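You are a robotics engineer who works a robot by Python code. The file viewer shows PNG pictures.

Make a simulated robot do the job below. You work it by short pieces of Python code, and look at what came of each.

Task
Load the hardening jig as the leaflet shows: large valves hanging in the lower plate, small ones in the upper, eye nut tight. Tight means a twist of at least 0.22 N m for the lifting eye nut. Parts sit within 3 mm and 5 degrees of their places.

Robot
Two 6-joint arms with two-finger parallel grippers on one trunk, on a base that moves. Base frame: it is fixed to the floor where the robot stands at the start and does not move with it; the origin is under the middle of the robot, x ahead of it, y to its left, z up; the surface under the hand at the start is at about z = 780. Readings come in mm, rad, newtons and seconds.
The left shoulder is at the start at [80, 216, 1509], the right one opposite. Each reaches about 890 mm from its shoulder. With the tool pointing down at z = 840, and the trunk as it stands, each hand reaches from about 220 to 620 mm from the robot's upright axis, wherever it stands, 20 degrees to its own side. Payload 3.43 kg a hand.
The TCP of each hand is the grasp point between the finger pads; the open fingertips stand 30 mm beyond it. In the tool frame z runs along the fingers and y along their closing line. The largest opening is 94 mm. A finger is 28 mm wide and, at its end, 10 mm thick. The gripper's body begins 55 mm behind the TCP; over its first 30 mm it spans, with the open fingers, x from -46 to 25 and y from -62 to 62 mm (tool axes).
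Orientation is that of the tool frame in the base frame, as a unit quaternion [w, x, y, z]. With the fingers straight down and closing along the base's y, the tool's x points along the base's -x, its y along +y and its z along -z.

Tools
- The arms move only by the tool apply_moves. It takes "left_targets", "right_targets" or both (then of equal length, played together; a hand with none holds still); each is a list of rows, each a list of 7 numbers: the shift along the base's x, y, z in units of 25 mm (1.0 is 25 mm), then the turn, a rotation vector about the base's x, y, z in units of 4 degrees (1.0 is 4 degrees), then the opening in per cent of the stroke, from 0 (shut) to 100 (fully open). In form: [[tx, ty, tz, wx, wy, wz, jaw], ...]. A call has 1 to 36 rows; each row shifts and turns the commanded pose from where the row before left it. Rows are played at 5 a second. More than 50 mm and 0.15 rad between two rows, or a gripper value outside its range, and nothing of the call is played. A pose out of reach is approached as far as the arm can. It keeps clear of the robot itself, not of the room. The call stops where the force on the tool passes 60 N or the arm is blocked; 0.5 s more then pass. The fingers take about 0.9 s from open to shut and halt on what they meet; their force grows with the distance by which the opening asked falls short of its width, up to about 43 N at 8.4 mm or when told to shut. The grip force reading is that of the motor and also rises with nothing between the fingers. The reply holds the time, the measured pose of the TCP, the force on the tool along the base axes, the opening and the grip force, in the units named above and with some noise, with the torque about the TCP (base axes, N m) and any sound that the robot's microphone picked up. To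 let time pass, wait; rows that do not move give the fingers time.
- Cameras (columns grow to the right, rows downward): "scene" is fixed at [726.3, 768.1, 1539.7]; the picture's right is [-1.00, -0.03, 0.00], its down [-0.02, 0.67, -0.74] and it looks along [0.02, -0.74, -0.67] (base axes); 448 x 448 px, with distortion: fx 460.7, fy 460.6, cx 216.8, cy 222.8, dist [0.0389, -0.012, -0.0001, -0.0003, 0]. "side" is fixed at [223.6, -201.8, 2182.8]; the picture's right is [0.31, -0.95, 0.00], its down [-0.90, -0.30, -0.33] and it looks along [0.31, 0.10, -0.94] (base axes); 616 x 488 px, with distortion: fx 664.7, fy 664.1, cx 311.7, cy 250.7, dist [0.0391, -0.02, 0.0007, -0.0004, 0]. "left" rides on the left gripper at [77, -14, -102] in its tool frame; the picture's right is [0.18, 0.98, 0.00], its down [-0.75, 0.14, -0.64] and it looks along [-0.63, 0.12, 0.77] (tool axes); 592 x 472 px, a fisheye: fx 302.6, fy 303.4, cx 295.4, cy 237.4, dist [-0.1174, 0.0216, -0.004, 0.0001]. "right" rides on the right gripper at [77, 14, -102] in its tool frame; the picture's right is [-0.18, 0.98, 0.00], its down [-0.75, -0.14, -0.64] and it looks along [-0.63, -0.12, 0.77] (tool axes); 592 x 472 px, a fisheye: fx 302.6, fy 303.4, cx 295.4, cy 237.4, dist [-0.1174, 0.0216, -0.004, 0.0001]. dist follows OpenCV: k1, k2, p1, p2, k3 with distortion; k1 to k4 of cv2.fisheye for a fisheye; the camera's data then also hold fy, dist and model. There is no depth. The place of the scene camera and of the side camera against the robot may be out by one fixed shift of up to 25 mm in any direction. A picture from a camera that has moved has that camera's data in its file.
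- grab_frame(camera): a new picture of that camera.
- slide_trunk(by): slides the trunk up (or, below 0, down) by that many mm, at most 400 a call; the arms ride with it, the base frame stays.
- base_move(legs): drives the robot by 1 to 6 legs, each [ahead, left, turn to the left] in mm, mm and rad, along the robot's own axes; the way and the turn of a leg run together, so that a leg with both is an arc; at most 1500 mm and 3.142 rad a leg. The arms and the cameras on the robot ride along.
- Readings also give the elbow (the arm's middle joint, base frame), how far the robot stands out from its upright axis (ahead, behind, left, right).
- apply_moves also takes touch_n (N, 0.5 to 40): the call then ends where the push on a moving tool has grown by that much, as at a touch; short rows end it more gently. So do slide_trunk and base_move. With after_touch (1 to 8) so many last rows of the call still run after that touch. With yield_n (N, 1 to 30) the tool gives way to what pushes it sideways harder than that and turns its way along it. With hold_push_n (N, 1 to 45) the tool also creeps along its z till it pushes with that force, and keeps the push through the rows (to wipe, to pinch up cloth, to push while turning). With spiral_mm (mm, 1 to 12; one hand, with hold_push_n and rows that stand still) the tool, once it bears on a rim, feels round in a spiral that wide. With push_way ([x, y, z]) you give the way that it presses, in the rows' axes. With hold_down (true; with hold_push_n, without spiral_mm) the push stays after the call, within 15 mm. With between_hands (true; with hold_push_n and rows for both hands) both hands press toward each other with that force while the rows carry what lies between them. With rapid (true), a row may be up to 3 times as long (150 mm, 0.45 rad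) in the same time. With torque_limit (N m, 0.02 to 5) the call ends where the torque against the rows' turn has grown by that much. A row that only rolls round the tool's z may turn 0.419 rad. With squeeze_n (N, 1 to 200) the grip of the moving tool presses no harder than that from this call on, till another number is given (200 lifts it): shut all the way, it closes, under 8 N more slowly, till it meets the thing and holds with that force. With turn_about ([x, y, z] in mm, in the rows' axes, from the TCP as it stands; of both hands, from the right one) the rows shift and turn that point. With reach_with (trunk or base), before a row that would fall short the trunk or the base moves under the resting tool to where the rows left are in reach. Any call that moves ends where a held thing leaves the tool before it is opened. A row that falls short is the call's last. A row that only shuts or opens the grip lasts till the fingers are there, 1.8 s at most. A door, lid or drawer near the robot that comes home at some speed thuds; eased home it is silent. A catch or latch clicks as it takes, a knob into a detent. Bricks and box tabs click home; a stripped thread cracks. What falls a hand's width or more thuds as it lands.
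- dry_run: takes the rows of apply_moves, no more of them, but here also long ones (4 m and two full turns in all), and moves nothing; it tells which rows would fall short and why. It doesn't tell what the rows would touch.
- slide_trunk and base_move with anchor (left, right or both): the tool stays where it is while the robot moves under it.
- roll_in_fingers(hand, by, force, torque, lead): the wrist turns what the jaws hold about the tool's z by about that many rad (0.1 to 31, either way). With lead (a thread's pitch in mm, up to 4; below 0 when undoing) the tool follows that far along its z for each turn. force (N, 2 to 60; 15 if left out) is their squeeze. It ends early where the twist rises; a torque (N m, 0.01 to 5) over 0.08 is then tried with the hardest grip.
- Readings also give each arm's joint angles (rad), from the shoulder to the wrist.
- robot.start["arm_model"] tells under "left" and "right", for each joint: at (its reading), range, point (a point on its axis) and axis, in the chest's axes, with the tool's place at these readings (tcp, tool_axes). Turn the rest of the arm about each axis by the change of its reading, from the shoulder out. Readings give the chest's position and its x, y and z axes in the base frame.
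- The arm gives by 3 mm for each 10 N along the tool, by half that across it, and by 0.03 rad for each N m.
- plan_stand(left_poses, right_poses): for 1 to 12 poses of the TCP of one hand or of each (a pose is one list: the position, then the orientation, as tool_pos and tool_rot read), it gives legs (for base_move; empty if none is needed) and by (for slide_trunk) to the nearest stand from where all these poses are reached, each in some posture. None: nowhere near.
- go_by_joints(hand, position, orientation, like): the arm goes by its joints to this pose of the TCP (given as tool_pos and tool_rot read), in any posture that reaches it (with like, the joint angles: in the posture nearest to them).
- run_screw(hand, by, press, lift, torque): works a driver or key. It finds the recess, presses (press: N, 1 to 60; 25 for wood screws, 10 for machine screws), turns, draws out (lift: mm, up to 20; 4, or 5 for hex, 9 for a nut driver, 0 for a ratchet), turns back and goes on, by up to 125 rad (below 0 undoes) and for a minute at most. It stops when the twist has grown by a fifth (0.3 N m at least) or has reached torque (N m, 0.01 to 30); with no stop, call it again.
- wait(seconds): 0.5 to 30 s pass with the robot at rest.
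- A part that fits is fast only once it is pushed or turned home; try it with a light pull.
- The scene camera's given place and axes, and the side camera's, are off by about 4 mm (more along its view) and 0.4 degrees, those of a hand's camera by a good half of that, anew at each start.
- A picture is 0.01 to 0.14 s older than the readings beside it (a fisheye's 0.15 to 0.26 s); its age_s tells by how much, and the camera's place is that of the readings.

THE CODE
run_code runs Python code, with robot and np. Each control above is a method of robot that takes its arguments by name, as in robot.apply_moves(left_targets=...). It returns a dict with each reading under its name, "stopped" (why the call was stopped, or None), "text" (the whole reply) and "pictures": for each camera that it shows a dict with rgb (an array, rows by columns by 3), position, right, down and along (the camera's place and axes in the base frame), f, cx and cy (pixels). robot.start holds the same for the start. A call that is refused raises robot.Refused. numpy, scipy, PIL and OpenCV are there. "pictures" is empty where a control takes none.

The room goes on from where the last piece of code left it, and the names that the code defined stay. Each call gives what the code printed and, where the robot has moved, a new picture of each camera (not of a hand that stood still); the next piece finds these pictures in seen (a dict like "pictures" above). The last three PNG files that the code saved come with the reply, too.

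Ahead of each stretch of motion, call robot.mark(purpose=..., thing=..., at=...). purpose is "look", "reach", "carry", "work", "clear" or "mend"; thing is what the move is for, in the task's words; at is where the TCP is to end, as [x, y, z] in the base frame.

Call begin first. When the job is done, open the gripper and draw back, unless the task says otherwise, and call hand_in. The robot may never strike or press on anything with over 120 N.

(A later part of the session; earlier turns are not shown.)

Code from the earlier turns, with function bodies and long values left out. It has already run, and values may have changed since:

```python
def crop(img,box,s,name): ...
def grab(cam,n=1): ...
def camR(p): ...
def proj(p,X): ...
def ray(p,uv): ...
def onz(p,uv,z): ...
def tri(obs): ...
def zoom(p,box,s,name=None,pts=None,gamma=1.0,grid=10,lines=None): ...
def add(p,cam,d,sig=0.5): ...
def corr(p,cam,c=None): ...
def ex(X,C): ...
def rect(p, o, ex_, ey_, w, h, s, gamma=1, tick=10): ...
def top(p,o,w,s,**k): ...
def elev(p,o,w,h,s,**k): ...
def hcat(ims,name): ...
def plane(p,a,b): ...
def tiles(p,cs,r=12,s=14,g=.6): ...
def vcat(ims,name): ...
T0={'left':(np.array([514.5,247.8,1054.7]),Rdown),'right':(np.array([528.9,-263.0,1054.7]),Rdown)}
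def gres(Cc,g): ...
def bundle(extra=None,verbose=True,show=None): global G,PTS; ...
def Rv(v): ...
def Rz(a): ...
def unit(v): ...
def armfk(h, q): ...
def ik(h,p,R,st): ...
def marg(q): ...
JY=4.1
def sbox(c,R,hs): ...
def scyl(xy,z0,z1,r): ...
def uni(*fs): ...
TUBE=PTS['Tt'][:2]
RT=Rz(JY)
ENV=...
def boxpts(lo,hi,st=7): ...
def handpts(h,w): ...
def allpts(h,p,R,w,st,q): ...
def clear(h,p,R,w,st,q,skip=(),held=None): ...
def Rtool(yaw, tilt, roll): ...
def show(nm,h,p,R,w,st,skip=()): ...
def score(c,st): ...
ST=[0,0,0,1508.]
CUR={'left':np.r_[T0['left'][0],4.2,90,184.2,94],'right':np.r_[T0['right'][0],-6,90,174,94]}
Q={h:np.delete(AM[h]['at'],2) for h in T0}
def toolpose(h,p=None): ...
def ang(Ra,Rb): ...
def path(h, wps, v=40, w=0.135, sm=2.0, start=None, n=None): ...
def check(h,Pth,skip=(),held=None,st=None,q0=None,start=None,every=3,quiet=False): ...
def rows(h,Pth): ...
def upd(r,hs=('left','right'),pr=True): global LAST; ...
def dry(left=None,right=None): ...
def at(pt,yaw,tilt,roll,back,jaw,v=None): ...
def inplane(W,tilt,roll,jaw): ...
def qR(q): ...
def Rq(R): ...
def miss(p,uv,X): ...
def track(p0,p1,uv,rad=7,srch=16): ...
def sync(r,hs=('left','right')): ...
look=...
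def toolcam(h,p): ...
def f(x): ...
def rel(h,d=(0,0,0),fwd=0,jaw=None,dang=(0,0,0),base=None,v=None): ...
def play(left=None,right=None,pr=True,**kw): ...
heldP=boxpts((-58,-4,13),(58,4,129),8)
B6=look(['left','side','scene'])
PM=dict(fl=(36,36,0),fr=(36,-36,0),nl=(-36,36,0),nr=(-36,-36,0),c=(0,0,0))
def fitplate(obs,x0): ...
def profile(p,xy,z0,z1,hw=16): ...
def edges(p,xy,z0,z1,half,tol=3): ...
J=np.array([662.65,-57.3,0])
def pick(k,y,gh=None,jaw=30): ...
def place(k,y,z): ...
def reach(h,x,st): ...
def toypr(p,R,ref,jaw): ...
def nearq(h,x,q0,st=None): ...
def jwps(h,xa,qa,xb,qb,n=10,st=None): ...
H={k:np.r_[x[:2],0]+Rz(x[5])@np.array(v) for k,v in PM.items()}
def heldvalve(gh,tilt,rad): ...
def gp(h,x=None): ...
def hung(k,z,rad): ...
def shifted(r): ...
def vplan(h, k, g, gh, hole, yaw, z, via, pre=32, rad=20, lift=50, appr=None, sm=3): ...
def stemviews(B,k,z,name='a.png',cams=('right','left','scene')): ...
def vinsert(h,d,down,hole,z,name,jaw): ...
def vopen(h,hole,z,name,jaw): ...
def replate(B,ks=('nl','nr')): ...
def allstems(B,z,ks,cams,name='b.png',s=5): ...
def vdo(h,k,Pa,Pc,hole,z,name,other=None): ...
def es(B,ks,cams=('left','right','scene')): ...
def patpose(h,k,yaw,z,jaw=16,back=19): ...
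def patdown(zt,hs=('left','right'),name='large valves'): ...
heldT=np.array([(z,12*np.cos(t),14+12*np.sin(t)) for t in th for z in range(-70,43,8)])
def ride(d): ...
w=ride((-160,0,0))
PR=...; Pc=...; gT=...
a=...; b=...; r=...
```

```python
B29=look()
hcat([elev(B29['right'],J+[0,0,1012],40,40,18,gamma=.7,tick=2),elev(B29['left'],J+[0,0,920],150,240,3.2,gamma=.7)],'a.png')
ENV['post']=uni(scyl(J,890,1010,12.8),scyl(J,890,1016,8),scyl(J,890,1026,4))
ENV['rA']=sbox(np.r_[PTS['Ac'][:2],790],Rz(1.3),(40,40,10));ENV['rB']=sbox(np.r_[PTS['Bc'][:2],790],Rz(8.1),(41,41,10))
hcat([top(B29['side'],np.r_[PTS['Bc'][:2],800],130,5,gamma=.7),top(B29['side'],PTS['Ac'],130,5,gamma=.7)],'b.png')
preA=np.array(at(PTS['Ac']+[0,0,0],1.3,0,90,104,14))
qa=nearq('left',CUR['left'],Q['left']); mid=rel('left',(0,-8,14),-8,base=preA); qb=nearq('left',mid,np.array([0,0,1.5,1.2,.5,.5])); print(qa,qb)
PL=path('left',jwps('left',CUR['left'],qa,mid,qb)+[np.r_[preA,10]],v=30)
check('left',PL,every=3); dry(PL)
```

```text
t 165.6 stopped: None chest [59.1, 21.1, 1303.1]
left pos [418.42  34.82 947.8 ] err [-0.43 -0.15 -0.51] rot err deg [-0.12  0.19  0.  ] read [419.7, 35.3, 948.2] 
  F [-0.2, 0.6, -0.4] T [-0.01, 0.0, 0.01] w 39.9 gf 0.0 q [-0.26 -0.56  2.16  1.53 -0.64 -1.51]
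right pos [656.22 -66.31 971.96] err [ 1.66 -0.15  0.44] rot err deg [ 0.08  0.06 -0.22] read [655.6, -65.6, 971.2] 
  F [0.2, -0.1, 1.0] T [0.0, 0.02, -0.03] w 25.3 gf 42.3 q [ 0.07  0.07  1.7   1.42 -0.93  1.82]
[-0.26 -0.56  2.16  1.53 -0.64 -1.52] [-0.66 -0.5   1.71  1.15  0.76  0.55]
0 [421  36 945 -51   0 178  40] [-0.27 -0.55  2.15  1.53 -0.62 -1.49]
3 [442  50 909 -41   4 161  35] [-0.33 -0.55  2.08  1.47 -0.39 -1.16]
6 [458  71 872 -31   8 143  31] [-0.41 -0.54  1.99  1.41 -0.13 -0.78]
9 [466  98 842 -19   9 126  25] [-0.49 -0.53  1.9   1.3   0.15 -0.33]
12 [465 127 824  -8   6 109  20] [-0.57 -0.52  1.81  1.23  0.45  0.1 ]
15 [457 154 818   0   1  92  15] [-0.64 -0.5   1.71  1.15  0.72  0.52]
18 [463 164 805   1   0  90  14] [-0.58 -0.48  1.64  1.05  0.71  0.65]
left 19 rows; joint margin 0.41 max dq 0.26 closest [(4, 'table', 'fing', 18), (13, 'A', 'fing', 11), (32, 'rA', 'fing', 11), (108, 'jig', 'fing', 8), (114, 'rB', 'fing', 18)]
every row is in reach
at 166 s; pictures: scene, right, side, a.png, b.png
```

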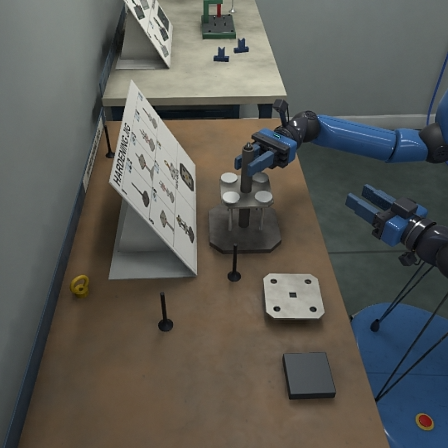

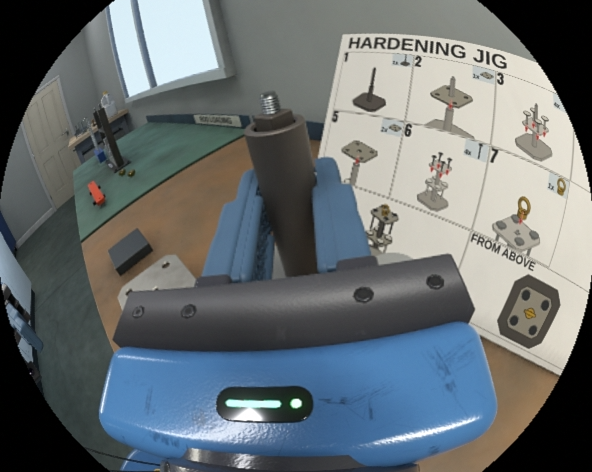

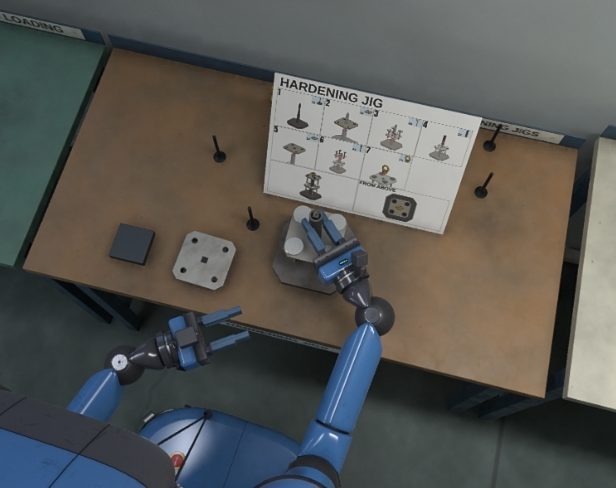

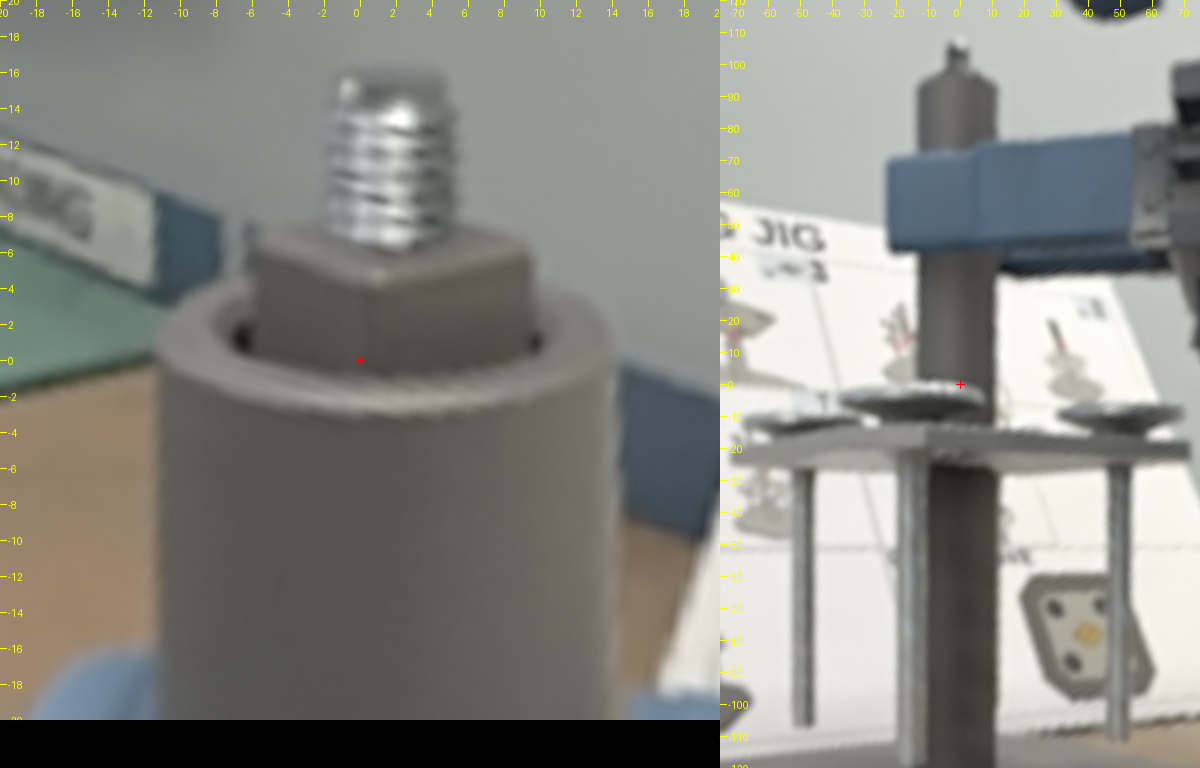

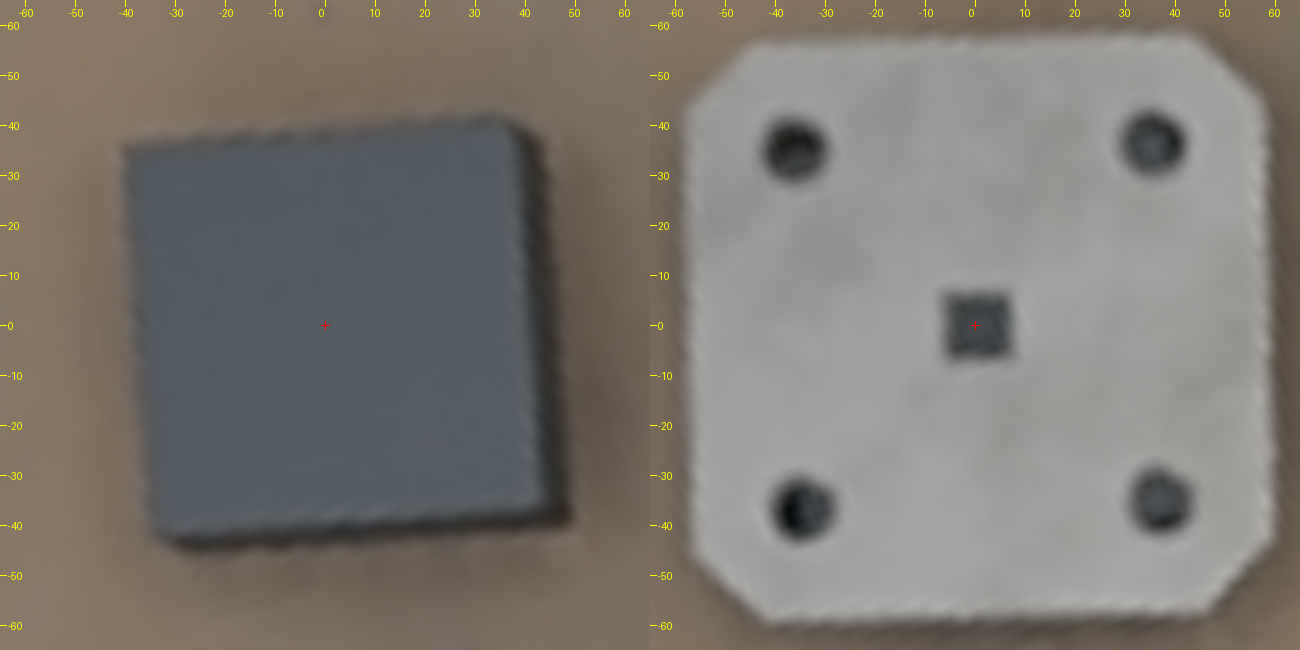

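```python
o=rel('right',jaw=42)
PR=path('right',[rel('right',(0,0,3),-45,base=o,v=16),at(J+[0,0,975],72,0,0,150,36)],start=o,v=20)
check('right',PR,start=o,quiet=True)
robot.mark(purpose='clear',thing='spacer tube',at=PR[-1][:3].tolist())
r=play(right=np.r_[[o],PR[:3]],pr=False)
robot.mark(purpose='reach',thing='upper plate',at=[495.5,164.5,803])
r=play(PL,PR[3:],pr=False); print(r['stopped'])
B30=look()
tp,tR=toolpose('left',B30['left'])
def plateoverlay(p,c,yaw):
    o=np.array([(-58,-44),(-44,-58),(44,-58),(58,-44),(58,44),(44,58),(-44,58),(-58,44)]); return np.r_[[proj(p,c+Rz(yaw)@[a,b,z])[0] for a,b in o for z in(0,-6)]]
zoom(B30['left'],(240,30,380,260),6,'a.png',gamma=.6,pts=plateoverlay(B30['left'],PTS['Ac']+[0,0,.5],1.3))
```

```text
right 10 rows; joint margin 0.3 max dq 0.14 closest [(8, 'post', 'fing', 0), (16, 'v_nr', 'box', 0), (26, 'B', 'box', 0), (47, 'v_fr', 'fing', 0), (47, 'v_nl', 'fing', 0)]
None
t 172.5 stopped: None chest [59.3, 21.0, 1303.1]
left pos [461.41 161.87 802.85] err [-1.12 -1.93 -2.33] rot err deg [-0.1   0.01 -0.05] read [462.9, 161.6, 804.6] 
  F [-0.2, -0.3, 0.3] T [0.0, 0.0, 0.0] w 15.9 gf 0.0 q [-0.59 -0.48  1.64  1.05  0.72  0.65]
right pos [ 617.93 -200.26  975.77] err [ 1.63 -0.3   0.77] rot err deg [-0.14  0.27 -0.  ] read [617.5, -201.1, 975.0] 
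  F [0.2, -0.5, -0.9] T [0.0, 0.0, 0.03] w 36.2 gf 0.1 q [ 0.45  0.29  1.42  1.59 -1.71  1.72]
at 173 s; pictures: scene, right, left, side, a.png
```

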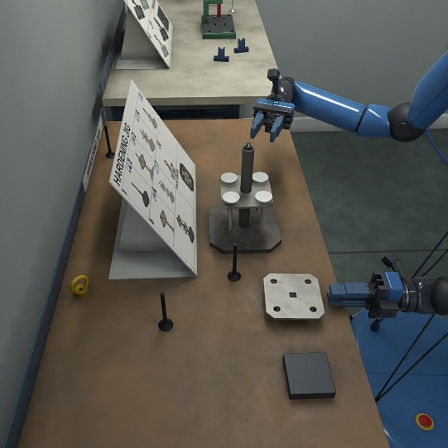

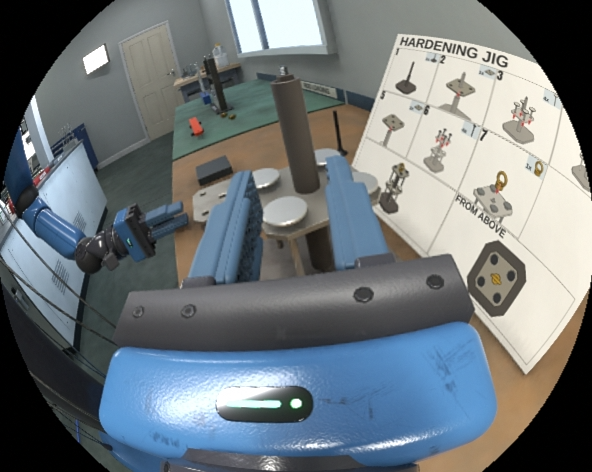

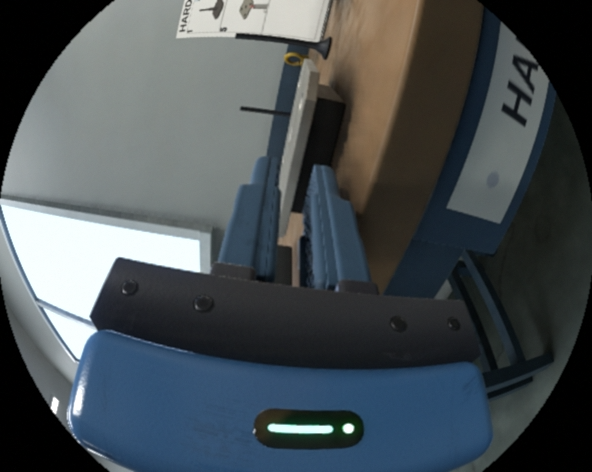

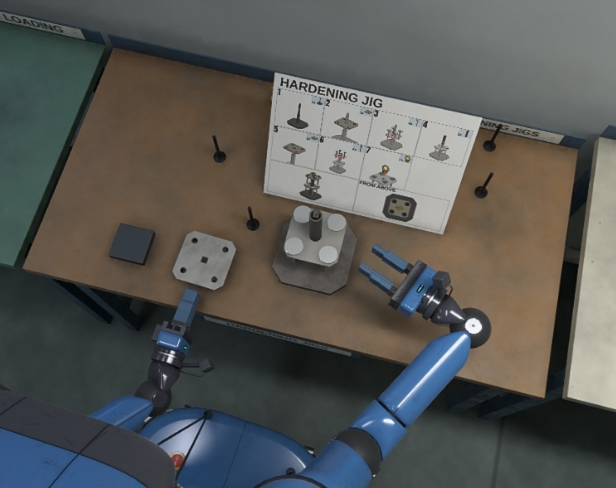

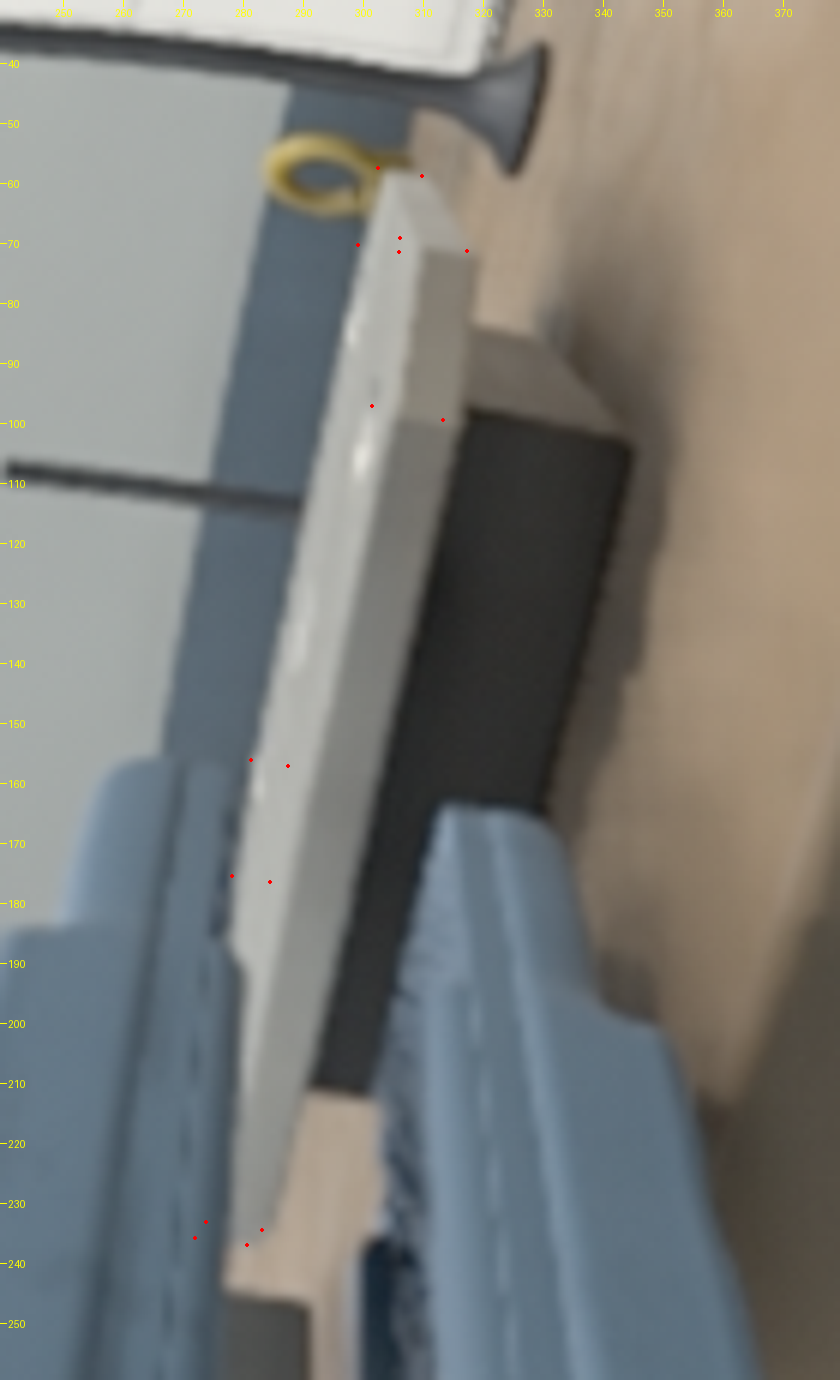

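```python
a=rel('left',(12,2.2,0)); b=rel('left',(33.3,2.7,-.4),v=3)
r=play(path('left',[a,b],v=5,sm=1),touch_n=4)
b=rel('left',(0,0,-1.7),jaw=0); r=play([b])
if 4<r['left_grip_width']<8:
    del ENV['A']
    tg=at(J+[0,0,1037],JY,-.5,90,71.5,0)
    Pth=path('left',[rel('left',(-2,0,35),v=12),[500,110,950,2,-.5,90,0],[525,30,1046,3,-.5,90,0,30],tg+[18]],v=33,sm=3)
    check('left',Pth[2:],start=Pth[1],held=heldP,every=4); dry(Pth)
```

```text
t 175.4 stopped: None chest [59.2, 21.0, 1303.1]
left pos [494.19 164.38 803.99] err [-1.64 -2.12 -0.79] rot err deg [-0.    0.    0.11] read [496.3, 166.3, 803.7] 
  F [-0.1, -0.5, 0.4] T [-0.03, 0.01, -0.04] w 12.6 gf 0.0 q [-0.46 -0.41  1.61  0.96  0.6   0.71]
  > left joints allow a turn about the tool's z of: [3.665, -2.269]
t 175.9 stopped: None chest [59.4, 21.1, 1303.0]
left pos [494.31 164.76 801.99] err [-1.52 -1.74 -1.09] rot err deg [ 0.04 -0.08  0.04] read [496.6, 165.1, 802.9] 
  F [-0.5, -0.1, -0.3] T [0.06, -0.06, 0.01] w 5.8 gf 43.1 q [-0.46 -0.41  1.6   0.95  0.61  0.72]
  > left joints allow a turn about the tool's z of: [3.665, -2.269]
0 [495 166 820   1   0  90   0] [-0.46 -0.43  1.67  1.01  0.58  0.64]
4 [498 132 906   2   0  90   0] [-0.62 -0.45  1.96  1.49  0.66  0.1 ]
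8 [ 514   66 1003    3    0   90    0] [-0.81 -0.28  2.15  1.81  0.89 -0.37]
12 [ 546    1 1043    3    0   90    0] [-0.89 -0.05  2.07  1.86  1.01 -0.52]
16 [ 584  -53 1037    4    0   90    0] [-0.9   0.12  1.84  1.82  1.02 -0.46]
18 [ 591  -62 1036    4    0   90    0] [-0.9   0.15  1.8   1.81  1.02 -0.45]
left 19 rows; joint margin 0.4 max dq 0.17 closest [(4, 'rA', 'fing', 0), (7, 'post', 'held', 17), (17, 'table', 'body', 0), (52, 'S2', 'held', 0), (65, 'rB', 'held', 0)]
every row is in reach
at 176 s; pictures: scene, left, side
```

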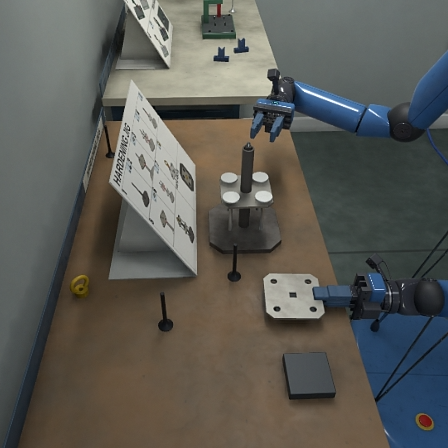

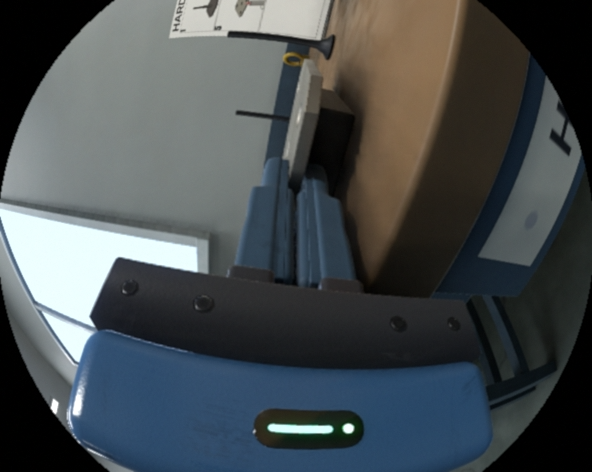

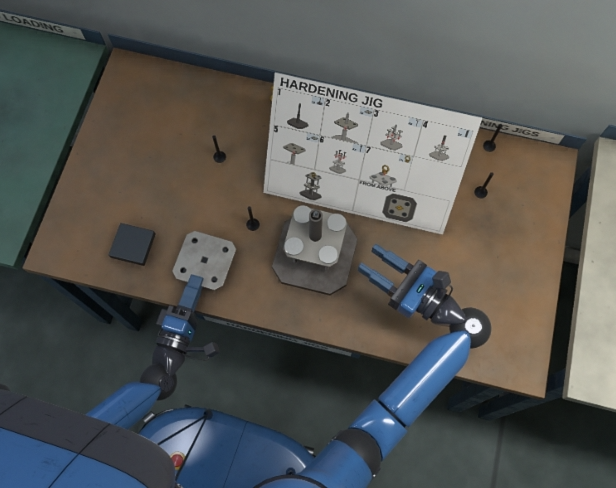

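```python
robot.mark(purpose='carry',thing='upper plate',at=[591,-62,1014])
r=play(Pth,pr=False); print(r['stopped'])
B31=look()
hcat([zoom(B31['side'],(265,165,365,275),8,gamma=.7),zoom(B31['scene'],(200,100,300,200),8,gamma=.7)],'a.png')
ref={'side':dict(fl=(301.6,187.1),fr=(338.75,195.5),nl=(292.4,221.6),nr=(330,230.25),c=(315.9,208.5)),'scene':dict(fr=(229.4,127),nr=(263,126.6),c=(247.9,136.1),fl=(231.9,145.6),nl=(267.4,145.1))}
ob=[]
for c in ref:
    o={}
    for k,uv in ref[c].items():
        u,sc=track(B6[c],B31[c],uv,5,3); print(c,k,u,round(sc,2))
        if sc>.85:o[k]=u
    ob.append((B31[c],o))
x=fitplate(ob,[663,-58,1040,0,0,4])
elev(B31['right'],J+[0,0,1025],140,60,10,gamma=.7).save('b.png')
```

```text
None
t 181.7 stopped: None chest [60.1, 21.5, 1303.5]
left pos [ 591.67  -64.78 1034.72] err [ 0.34 -2.37 -1.65] rot err deg [-0.1   0.19 -0.14] read [592.1, -63.9, 1036.0] 
  F [0.1, -0.4, -5.8] T [-0.01, 0.39, 0.01] w 6.1 gf 42.7 q [-0.9   0.15  1.8   1.81  1.02 -0.45]
right pos [ 619.95 -200.65  974.67] err [ 3.65 -0.69 -0.33] rot err deg [-0.12  0.37 -0.03] read [618.3, -200.2, 974.6] 
  F [0.3, 0.4, -0.5] T [-0.01, -0.03, 0.01] w 36.2 gf 0.0 q [ 0.45  0.29  1.42  1.59 -1.71  1.72]
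side fl [301.8 188.5] 0.33
side fr [339.35 197.3 ] 0.97
side nl [293. 223.] 0.99
side nr [330.6  232.05] 0.98
side c [316.5 210.3] 0.96
scene fr [230.4 127.6] 0.96
scene nr [263.8 127.2] 0.95
scene c [248.9 136.5] 0.98
scene fl [232.7 146. ] 0.99
scene nl [268.  145.7] 0.98
plate [ 662.15  -59.39 1037.98    0.12   -0.54    4.16] rms 0.14072903442366236
at 182 s; pictures: scene, left, side, a.png, b.png
```

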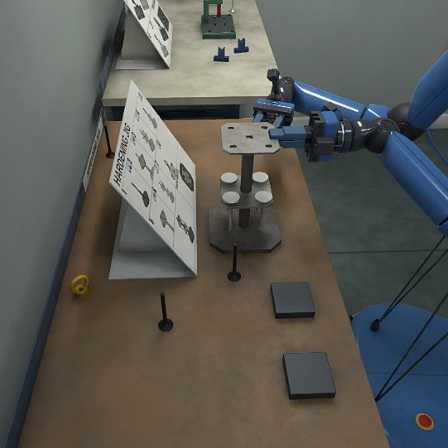

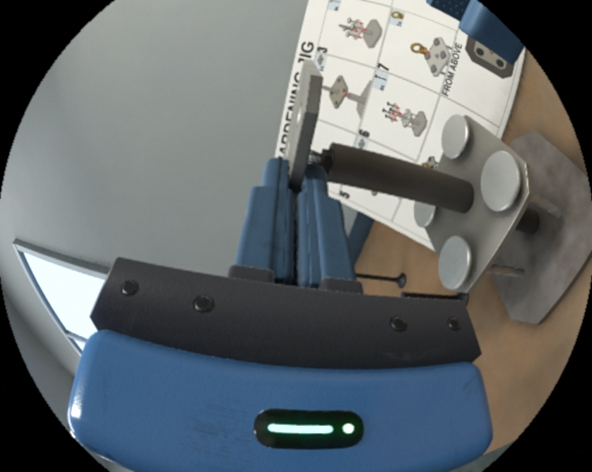

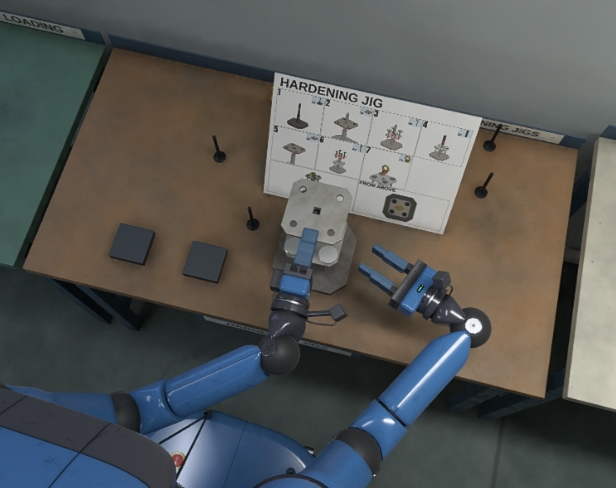

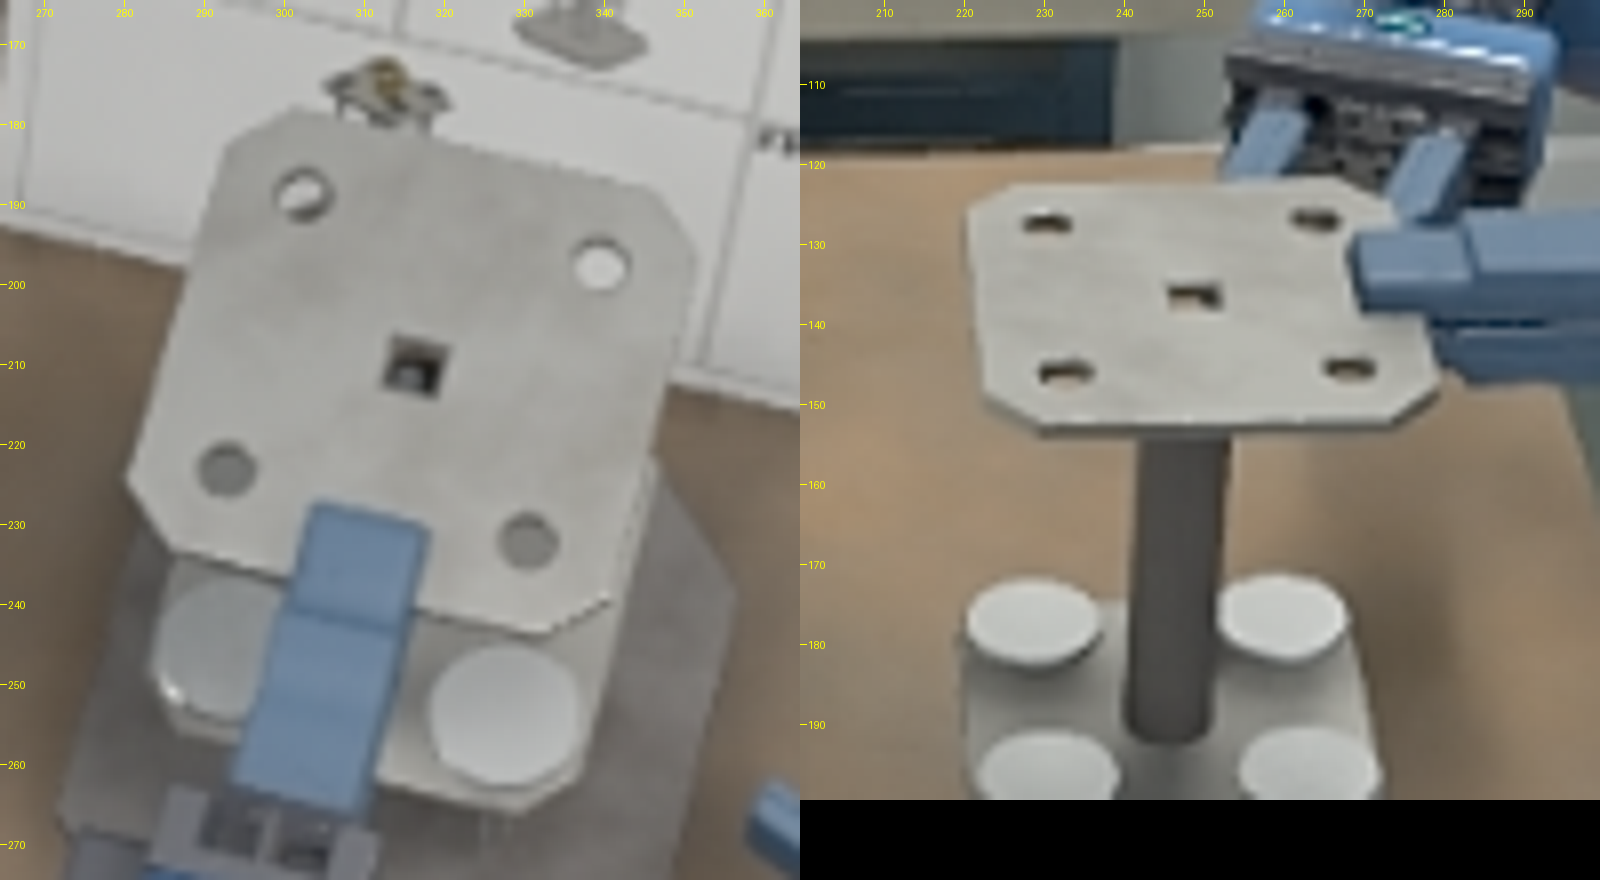

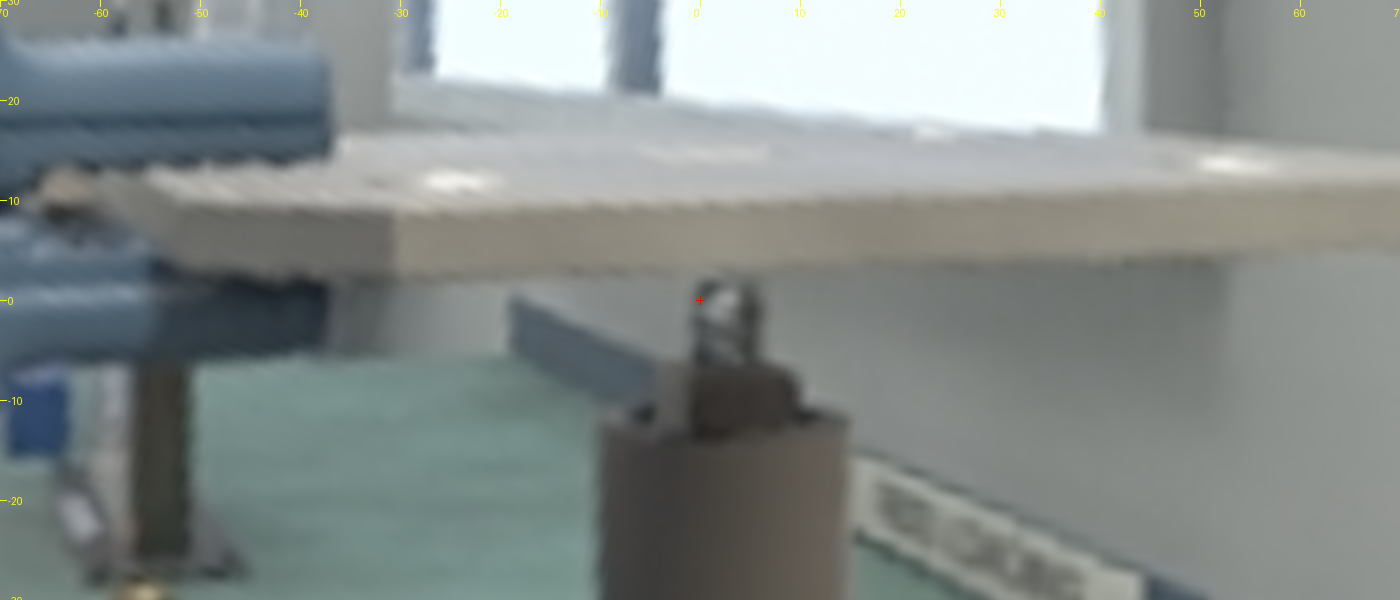

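```python
a=rel('left',(1.2,2.0,-6),dang=(0,.4,0)); b=rel('left',(0,0,-18),base=a,v=1.5)
r=play(path('left',[a,b],v=3,sm=0),touch_n=6.5)
B32=look()
elev(B32['right'],J+[0,0,1015],140,60,10,gamma=.7).save('b.png')
```

```text
t 184.8 stopped: None chest [58.2, 19.9, 1303.1]
left pos [ 591.85  -62.2  1013.23] err [-0.68 -1.79  0.86] rot err deg [-0.17 -0.72  0.1 ] read [593.7, -61.3, 1015.4] 
  F [1.4, -0.2, -0.2] T [0.02, 0.07, 0.04] w 6.1 gf 42.7 q [-0.9   0.14  1.75  1.76  1.   -0.36]
  > left joints allow a turn about the tool's z of: [2.618, -3.316]
t 185.3 stopped: None chest [58.2, 19.9, 1303.0]
left pos [ 591.91  -62.41 1013.84] err [-0.62 -2.    1.47] rot err deg [-0.1  -0.9   0.02] read [593.7, -61.3, 1015.2] 
  F [1.6, -0.1, 2.7] T [0.03, -0.04, 0.01] w 6.1 gf 43.2 q [-0.9   0.14  1.75  1.76  0.99 -0.36]
right pos [ 619.71 -200.46  976.09] err [ 3.41 -0.51  1.09] rot err deg [-0.07  0.28 -0.  ] read [617.8, -200.0, 974.8] 
  F [0.0, 0.0, -0.3] T [0.0, 0.02, 0.02] w 36.2 gf 0.1 q [ 0.45  0.29  1.42  1.59 -1.71  1.72]
at 185 s; pictures: scene, left, side, b.png
```

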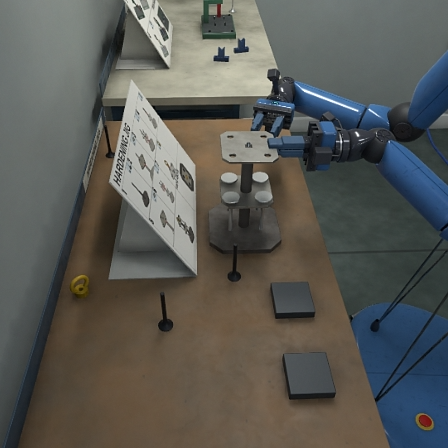

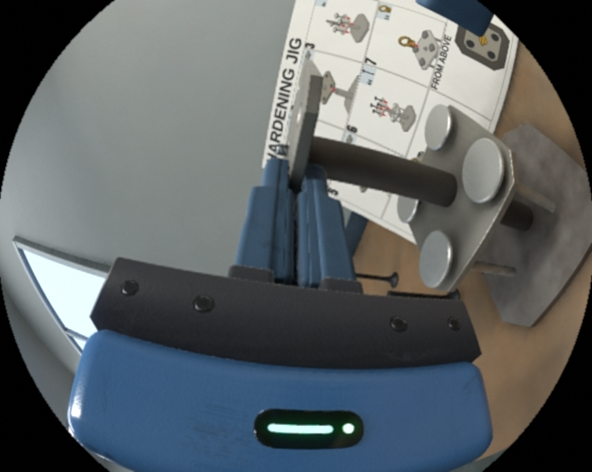

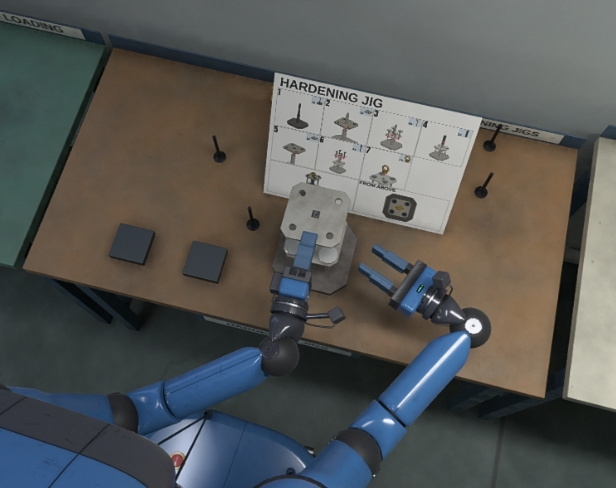

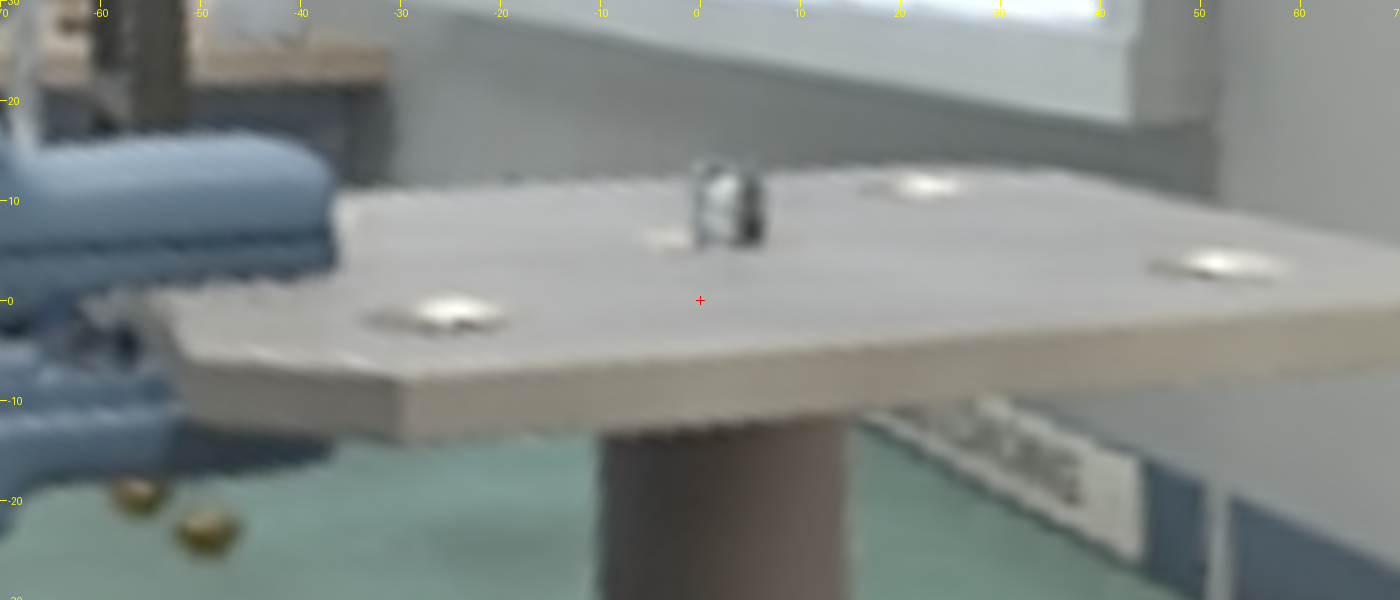

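```python
PZ2=1017.3; H1=H; H={k:np.array([662.9,-57.35,0])+Rz(4.2)@np.array(v) for k,v in PM.items()}
ENV['A']=sbox(H['c']+[0,0,PZ2-3],RT,(58,58,3))
o=rel('left',(0,0,1),jaw=24); a=rel('left',(-5,10,0),fwd=-70,base=o)
gS2=np.array(pick('S2',-76,jaw=28)); mid=rel('left',(0,0,70),-60,base=gS2)
qa=nearq('left',a,Q['left']); qb=nearq('left',mid,np.array([0,0,1.5,1.6,-1.3,1.5])); print(qa,qb)
w=jwps('left',a,qa,mid,qb)
CURs=CUR['left'].copy(); CUR['left']=o.copy()
Pa,Pc=vplan('left','S2',gS2,48,'fl',-66,PZ2+2,[[672,120,990,-74,2,40,0]],appr=[np.r_[a,18]]+w)
CUR['left']=CURs
print(Pa[:12].round()); dry(Pa)
for y in(-20,-28,-35): x=np.array(pick('S1',y)); show('S1','left',x[:3],Rtool(*x[3:6]),30,ST,('S1',))
```

```text
[-1.05  0.01  1.9   1.73  1.15 -0.38] [ 0.27  0.44  1.02  1.5  -1.59  1.45]
left 29 rows; joint margin 0.41 max dq 0.33 closest [(-12, 'post', 'fing', 10), (-3, 'A', 'fing', 9), (-1, 'S2', 'box', 17), (7, 'table', 'box', 28), (7, 'v_fl', 'body', 13)]
0 [682 113 862 -76   4   1   0] [ 0.15  0.5   0.77  1.53 -1.46  1.27]
6 [673 118 983 -74   2  39   0] [ 0.16  0.37  1.35  1.52 -1.46  1.04]
12 [ 673   91 1023  -71    0   84    0] [ 0.1   0.34  1.5   1.51 -1.36  0.37]
18 [ 673   61 1056  -69   -2  130    0] [ 0.03  0.32  1.61  1.48 -1.24 -0.32]
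24 [ 677   27 1085  -66   -4  173    0] [-0.05  0.33  1.67  1.43 -1.12 -1.  ]
28 [ 690   -5 1077  -66   -4  180    0] [-0.12  0.37  1.59  1.42 -1.05 -1.17]
left 29 rows; joint margin 0.54 max dq 0.33 closest [(9, 'A', 'held', 28), (21, 'table', 'held', 0), (27, 'rA', 'box', 0), (29, 'rB', 'ball', 0), (38, 'post', 'held', 28)]
down [(6, 'A', 'fing'), (11, 'post', 'fing'), (60, 'v_nl', 'cam'), (62, 'B', 'cam'), (76, 'v_fl', 'cam')]
[[ 588.  -60. 1013.    4.   -0.   90.   24.]
 [ 574.  -59. 1013.    4.   -0.   90.   24.]
 [ 556.  -58. 1013.    4.   -0.   90.   24.]
 [ 538.  -57. 1013.    4.   -0.   90.   24.]
 [ 529.  -57. 1014.    3.   -1.   89.   24.]
 [ 541.  -62. 1016.    1.   -2.   87.   24.]
 [ 568.  -68. 1018.   -3.   -5.   83.   24.]
 [ 596.  -73. 1018.   -8.   -7.   79.   25.]
 [ 624.  -75. 1016.  -13.   -9.   75.   25.]
 [ 650.  -73. 1011.  -19.   -9.   71.   25.]
 [ 673.  -68. 1003.  -24.   -9.   67.   25.]
 [ 691.  -59.  994.  -29.   -8.   63.   26.]]
left hand would fall short: row 4, 5, 12, 13, 14, 15, 16, 17, 18, 19, 20, 21, 22, 23, 25, 26, 28 (row 4: the arm would meet the robot's body; short by 7.0 mm and 0.0 rad; another posture of the arm reaches the last pose; with reach_with the robot looks for a place from which the rows are in reach)
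S1 [807. 236. 829.] [[0.14, 0.49, 0.67, 2.11, -0.58, 0.92], [0.14, 0.49, 0.67, -1.04, 0.58, -2.23]] [(3, 'rB', 'ball'), (7, 'table', 'box'), (65, 'rA', 'ball')]
S1 [808. 238. 829.] [[0.19, 0.61, 0.47, 2.02, -0.78, 0.92], [0.19, 0.61, 0.47, -1.12, 0.78, -2.23]] [(7, 'table', 'box'), (11, 'rB', 'ball'), (92, 'rA', 'fore')]
S1 [809. 239. 829.] [] [(7, 'table', 'box'), (22, 'rB', 'ball'), (97, 'leaf', 'fing')]
at 185 s; pictures: scene, side
```

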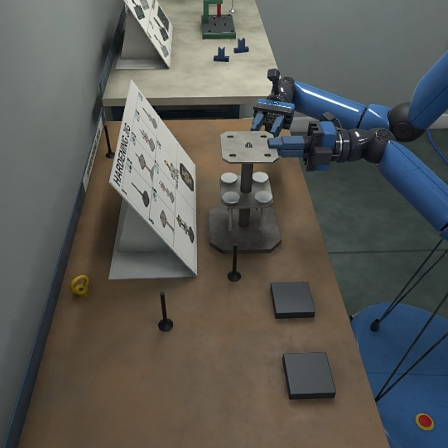

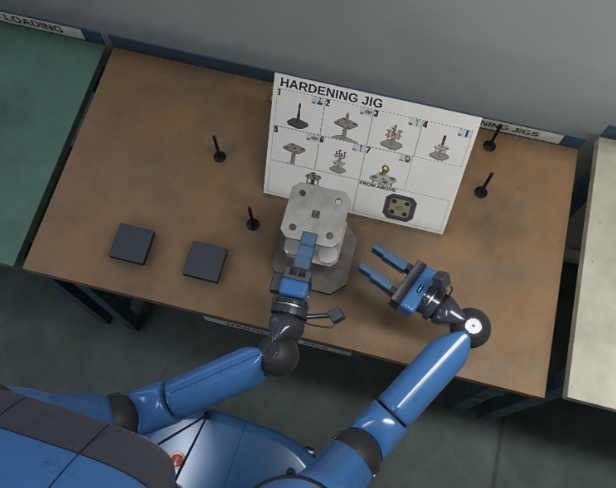

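```python
a=rel('left',fwd=-32,base=o); b=np.array([545,10,1000,4,0,80,25]); c=np.array([560,90,965,4,1,65,26])
gS1=np.array(pick('S1',-27,jaw=28)); mid=rel('left',(0,0,40),-90,base=gS1)
qa=nearq('left',c,Q['left']); qb=nearq('left',mid,np.array([0,0,1.5,1.8,-.8,1.3])); print(qa,qb)
CUR['left']=o.copy()
Pa,Pc=vplan('left','S1',gS1,48,'fl',-60,PZ2+2,[[785,205,960,-32,3,25,0]],appr=[np.r_[a,14],b,c]+jwps('left',c,qa,mid,qb),rad=15)
CUR['left']=CURs
dry(Pa); dry(np.r_[Pa[1::2],Pc[::2]])
```

```text
[-0.64 -0.23  2.    1.82  0.74  0.12] [ 0.32  0.23  1.24  1.57 -0.79  1.5 ]
left 26 rows; joint margin 0.47 max dq 1.11 closest [(6, 'rB', 'ball', 22), (7, 'table', 'box', 25), (8, 'A', 'fing', 0), (10, 'S1', 'fing', 23), (29, 'post', 'fing', 0)]
0 [808 237 863 -27   4   1   0] [ 0.19  0.48  0.81  1.81 -0.68  1.2 ]
6 [774 189 972 -35   2  39   0] [ 0.14  0.33  1.38  1.36 -0.77  1.14]
12 [ 739  135 1011  -43    0   84    0] [ 0.08  0.28  1.55  1.34 -0.87  0.45]
18 [ 704   82 1050  -52   -2  129    0] [ 0.01  0.26  1.68  1.33 -0.95 -0.25]
24 [ 674   27 1084  -60   -4  172    0] [-0.08  0.27  1.76  1.34 -1.   -0.93]
28 [ 689   -6 1077  -60   -4  180    0] [-0.15  0.31  1.67  1.34 -0.93 -1.11]
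left 29 rows; joint margin 0.69 max dq 0.31 closest [(9, 'A', 'held', 28), (22, 'table', 'held', 0), (28, 'rB', 'ball', 0), (38, 'post', 'held', 28), (74, 'v_nl', 'cam', 28)]
down [(6, 'A', 'fing'), (16, 'post', 'fing'), (53, 'v_nl', 'cam'), (56, 'B', 'cam'), (62, 'S2', 'cam')]
every row is in reach
every row is in reach
at 185 s; pictures: scene, side
```

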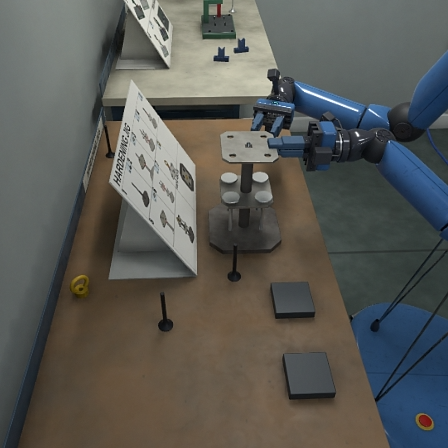

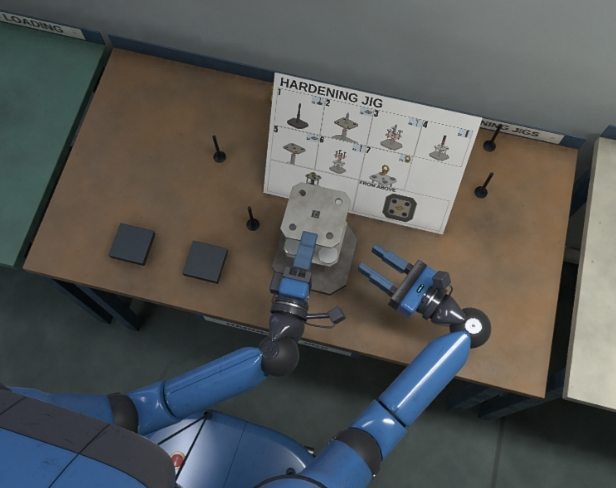

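```python
robot.mark(purpose='clear',thing='upper plate',at=a[:3].tolist())
r=play([o],pr=False)
B33=vdo('left','S1',Pa,Pc,'fl',PZ2,'small valve')
hcat([top(B33['side'],H['c']+[0,0,PZ2],130,6,gamma=.7),top(B33['scene'],H['c']+[0,0,PZ2],130,6,gamma=.7)],'b.png')
```

```text
grip 6.8 43.8 [-0.4, -0.5, 1.1]
None []
t 200.9 stopped: None chest [58.2, 19.9, 1303.0]
left pos [ 689.26   -7.04 1075.67] err [ 0.57 -1.19 -1.59] rot err deg [-0.32  0.25 -0.06] read [690.3, -7.1, 1075.9] 
  F [0.7, -0.2, -0.2] T [-0.01, 0.04, -0.02] w 6.8 gf 42.6 q [-0.15  0.31  1.67  1.35 -0.93 -1.11]
right pos [ 619.8  -200.57  976.19] err [ 3.51 -0.61  1.19] rot err deg [-0.07  0.29 -0.  ] read [617.8, -200.1, 974.9] 
  F [0.5, -0.9, -0.1] T [0.02, -0.04, -0.02] w 36.2 gf 0.0 q [ 0.45  0.29  1.42  1.59 -1.71  1.72]
at 201 s; pictures: scene, left, side, a.png, b.png
```

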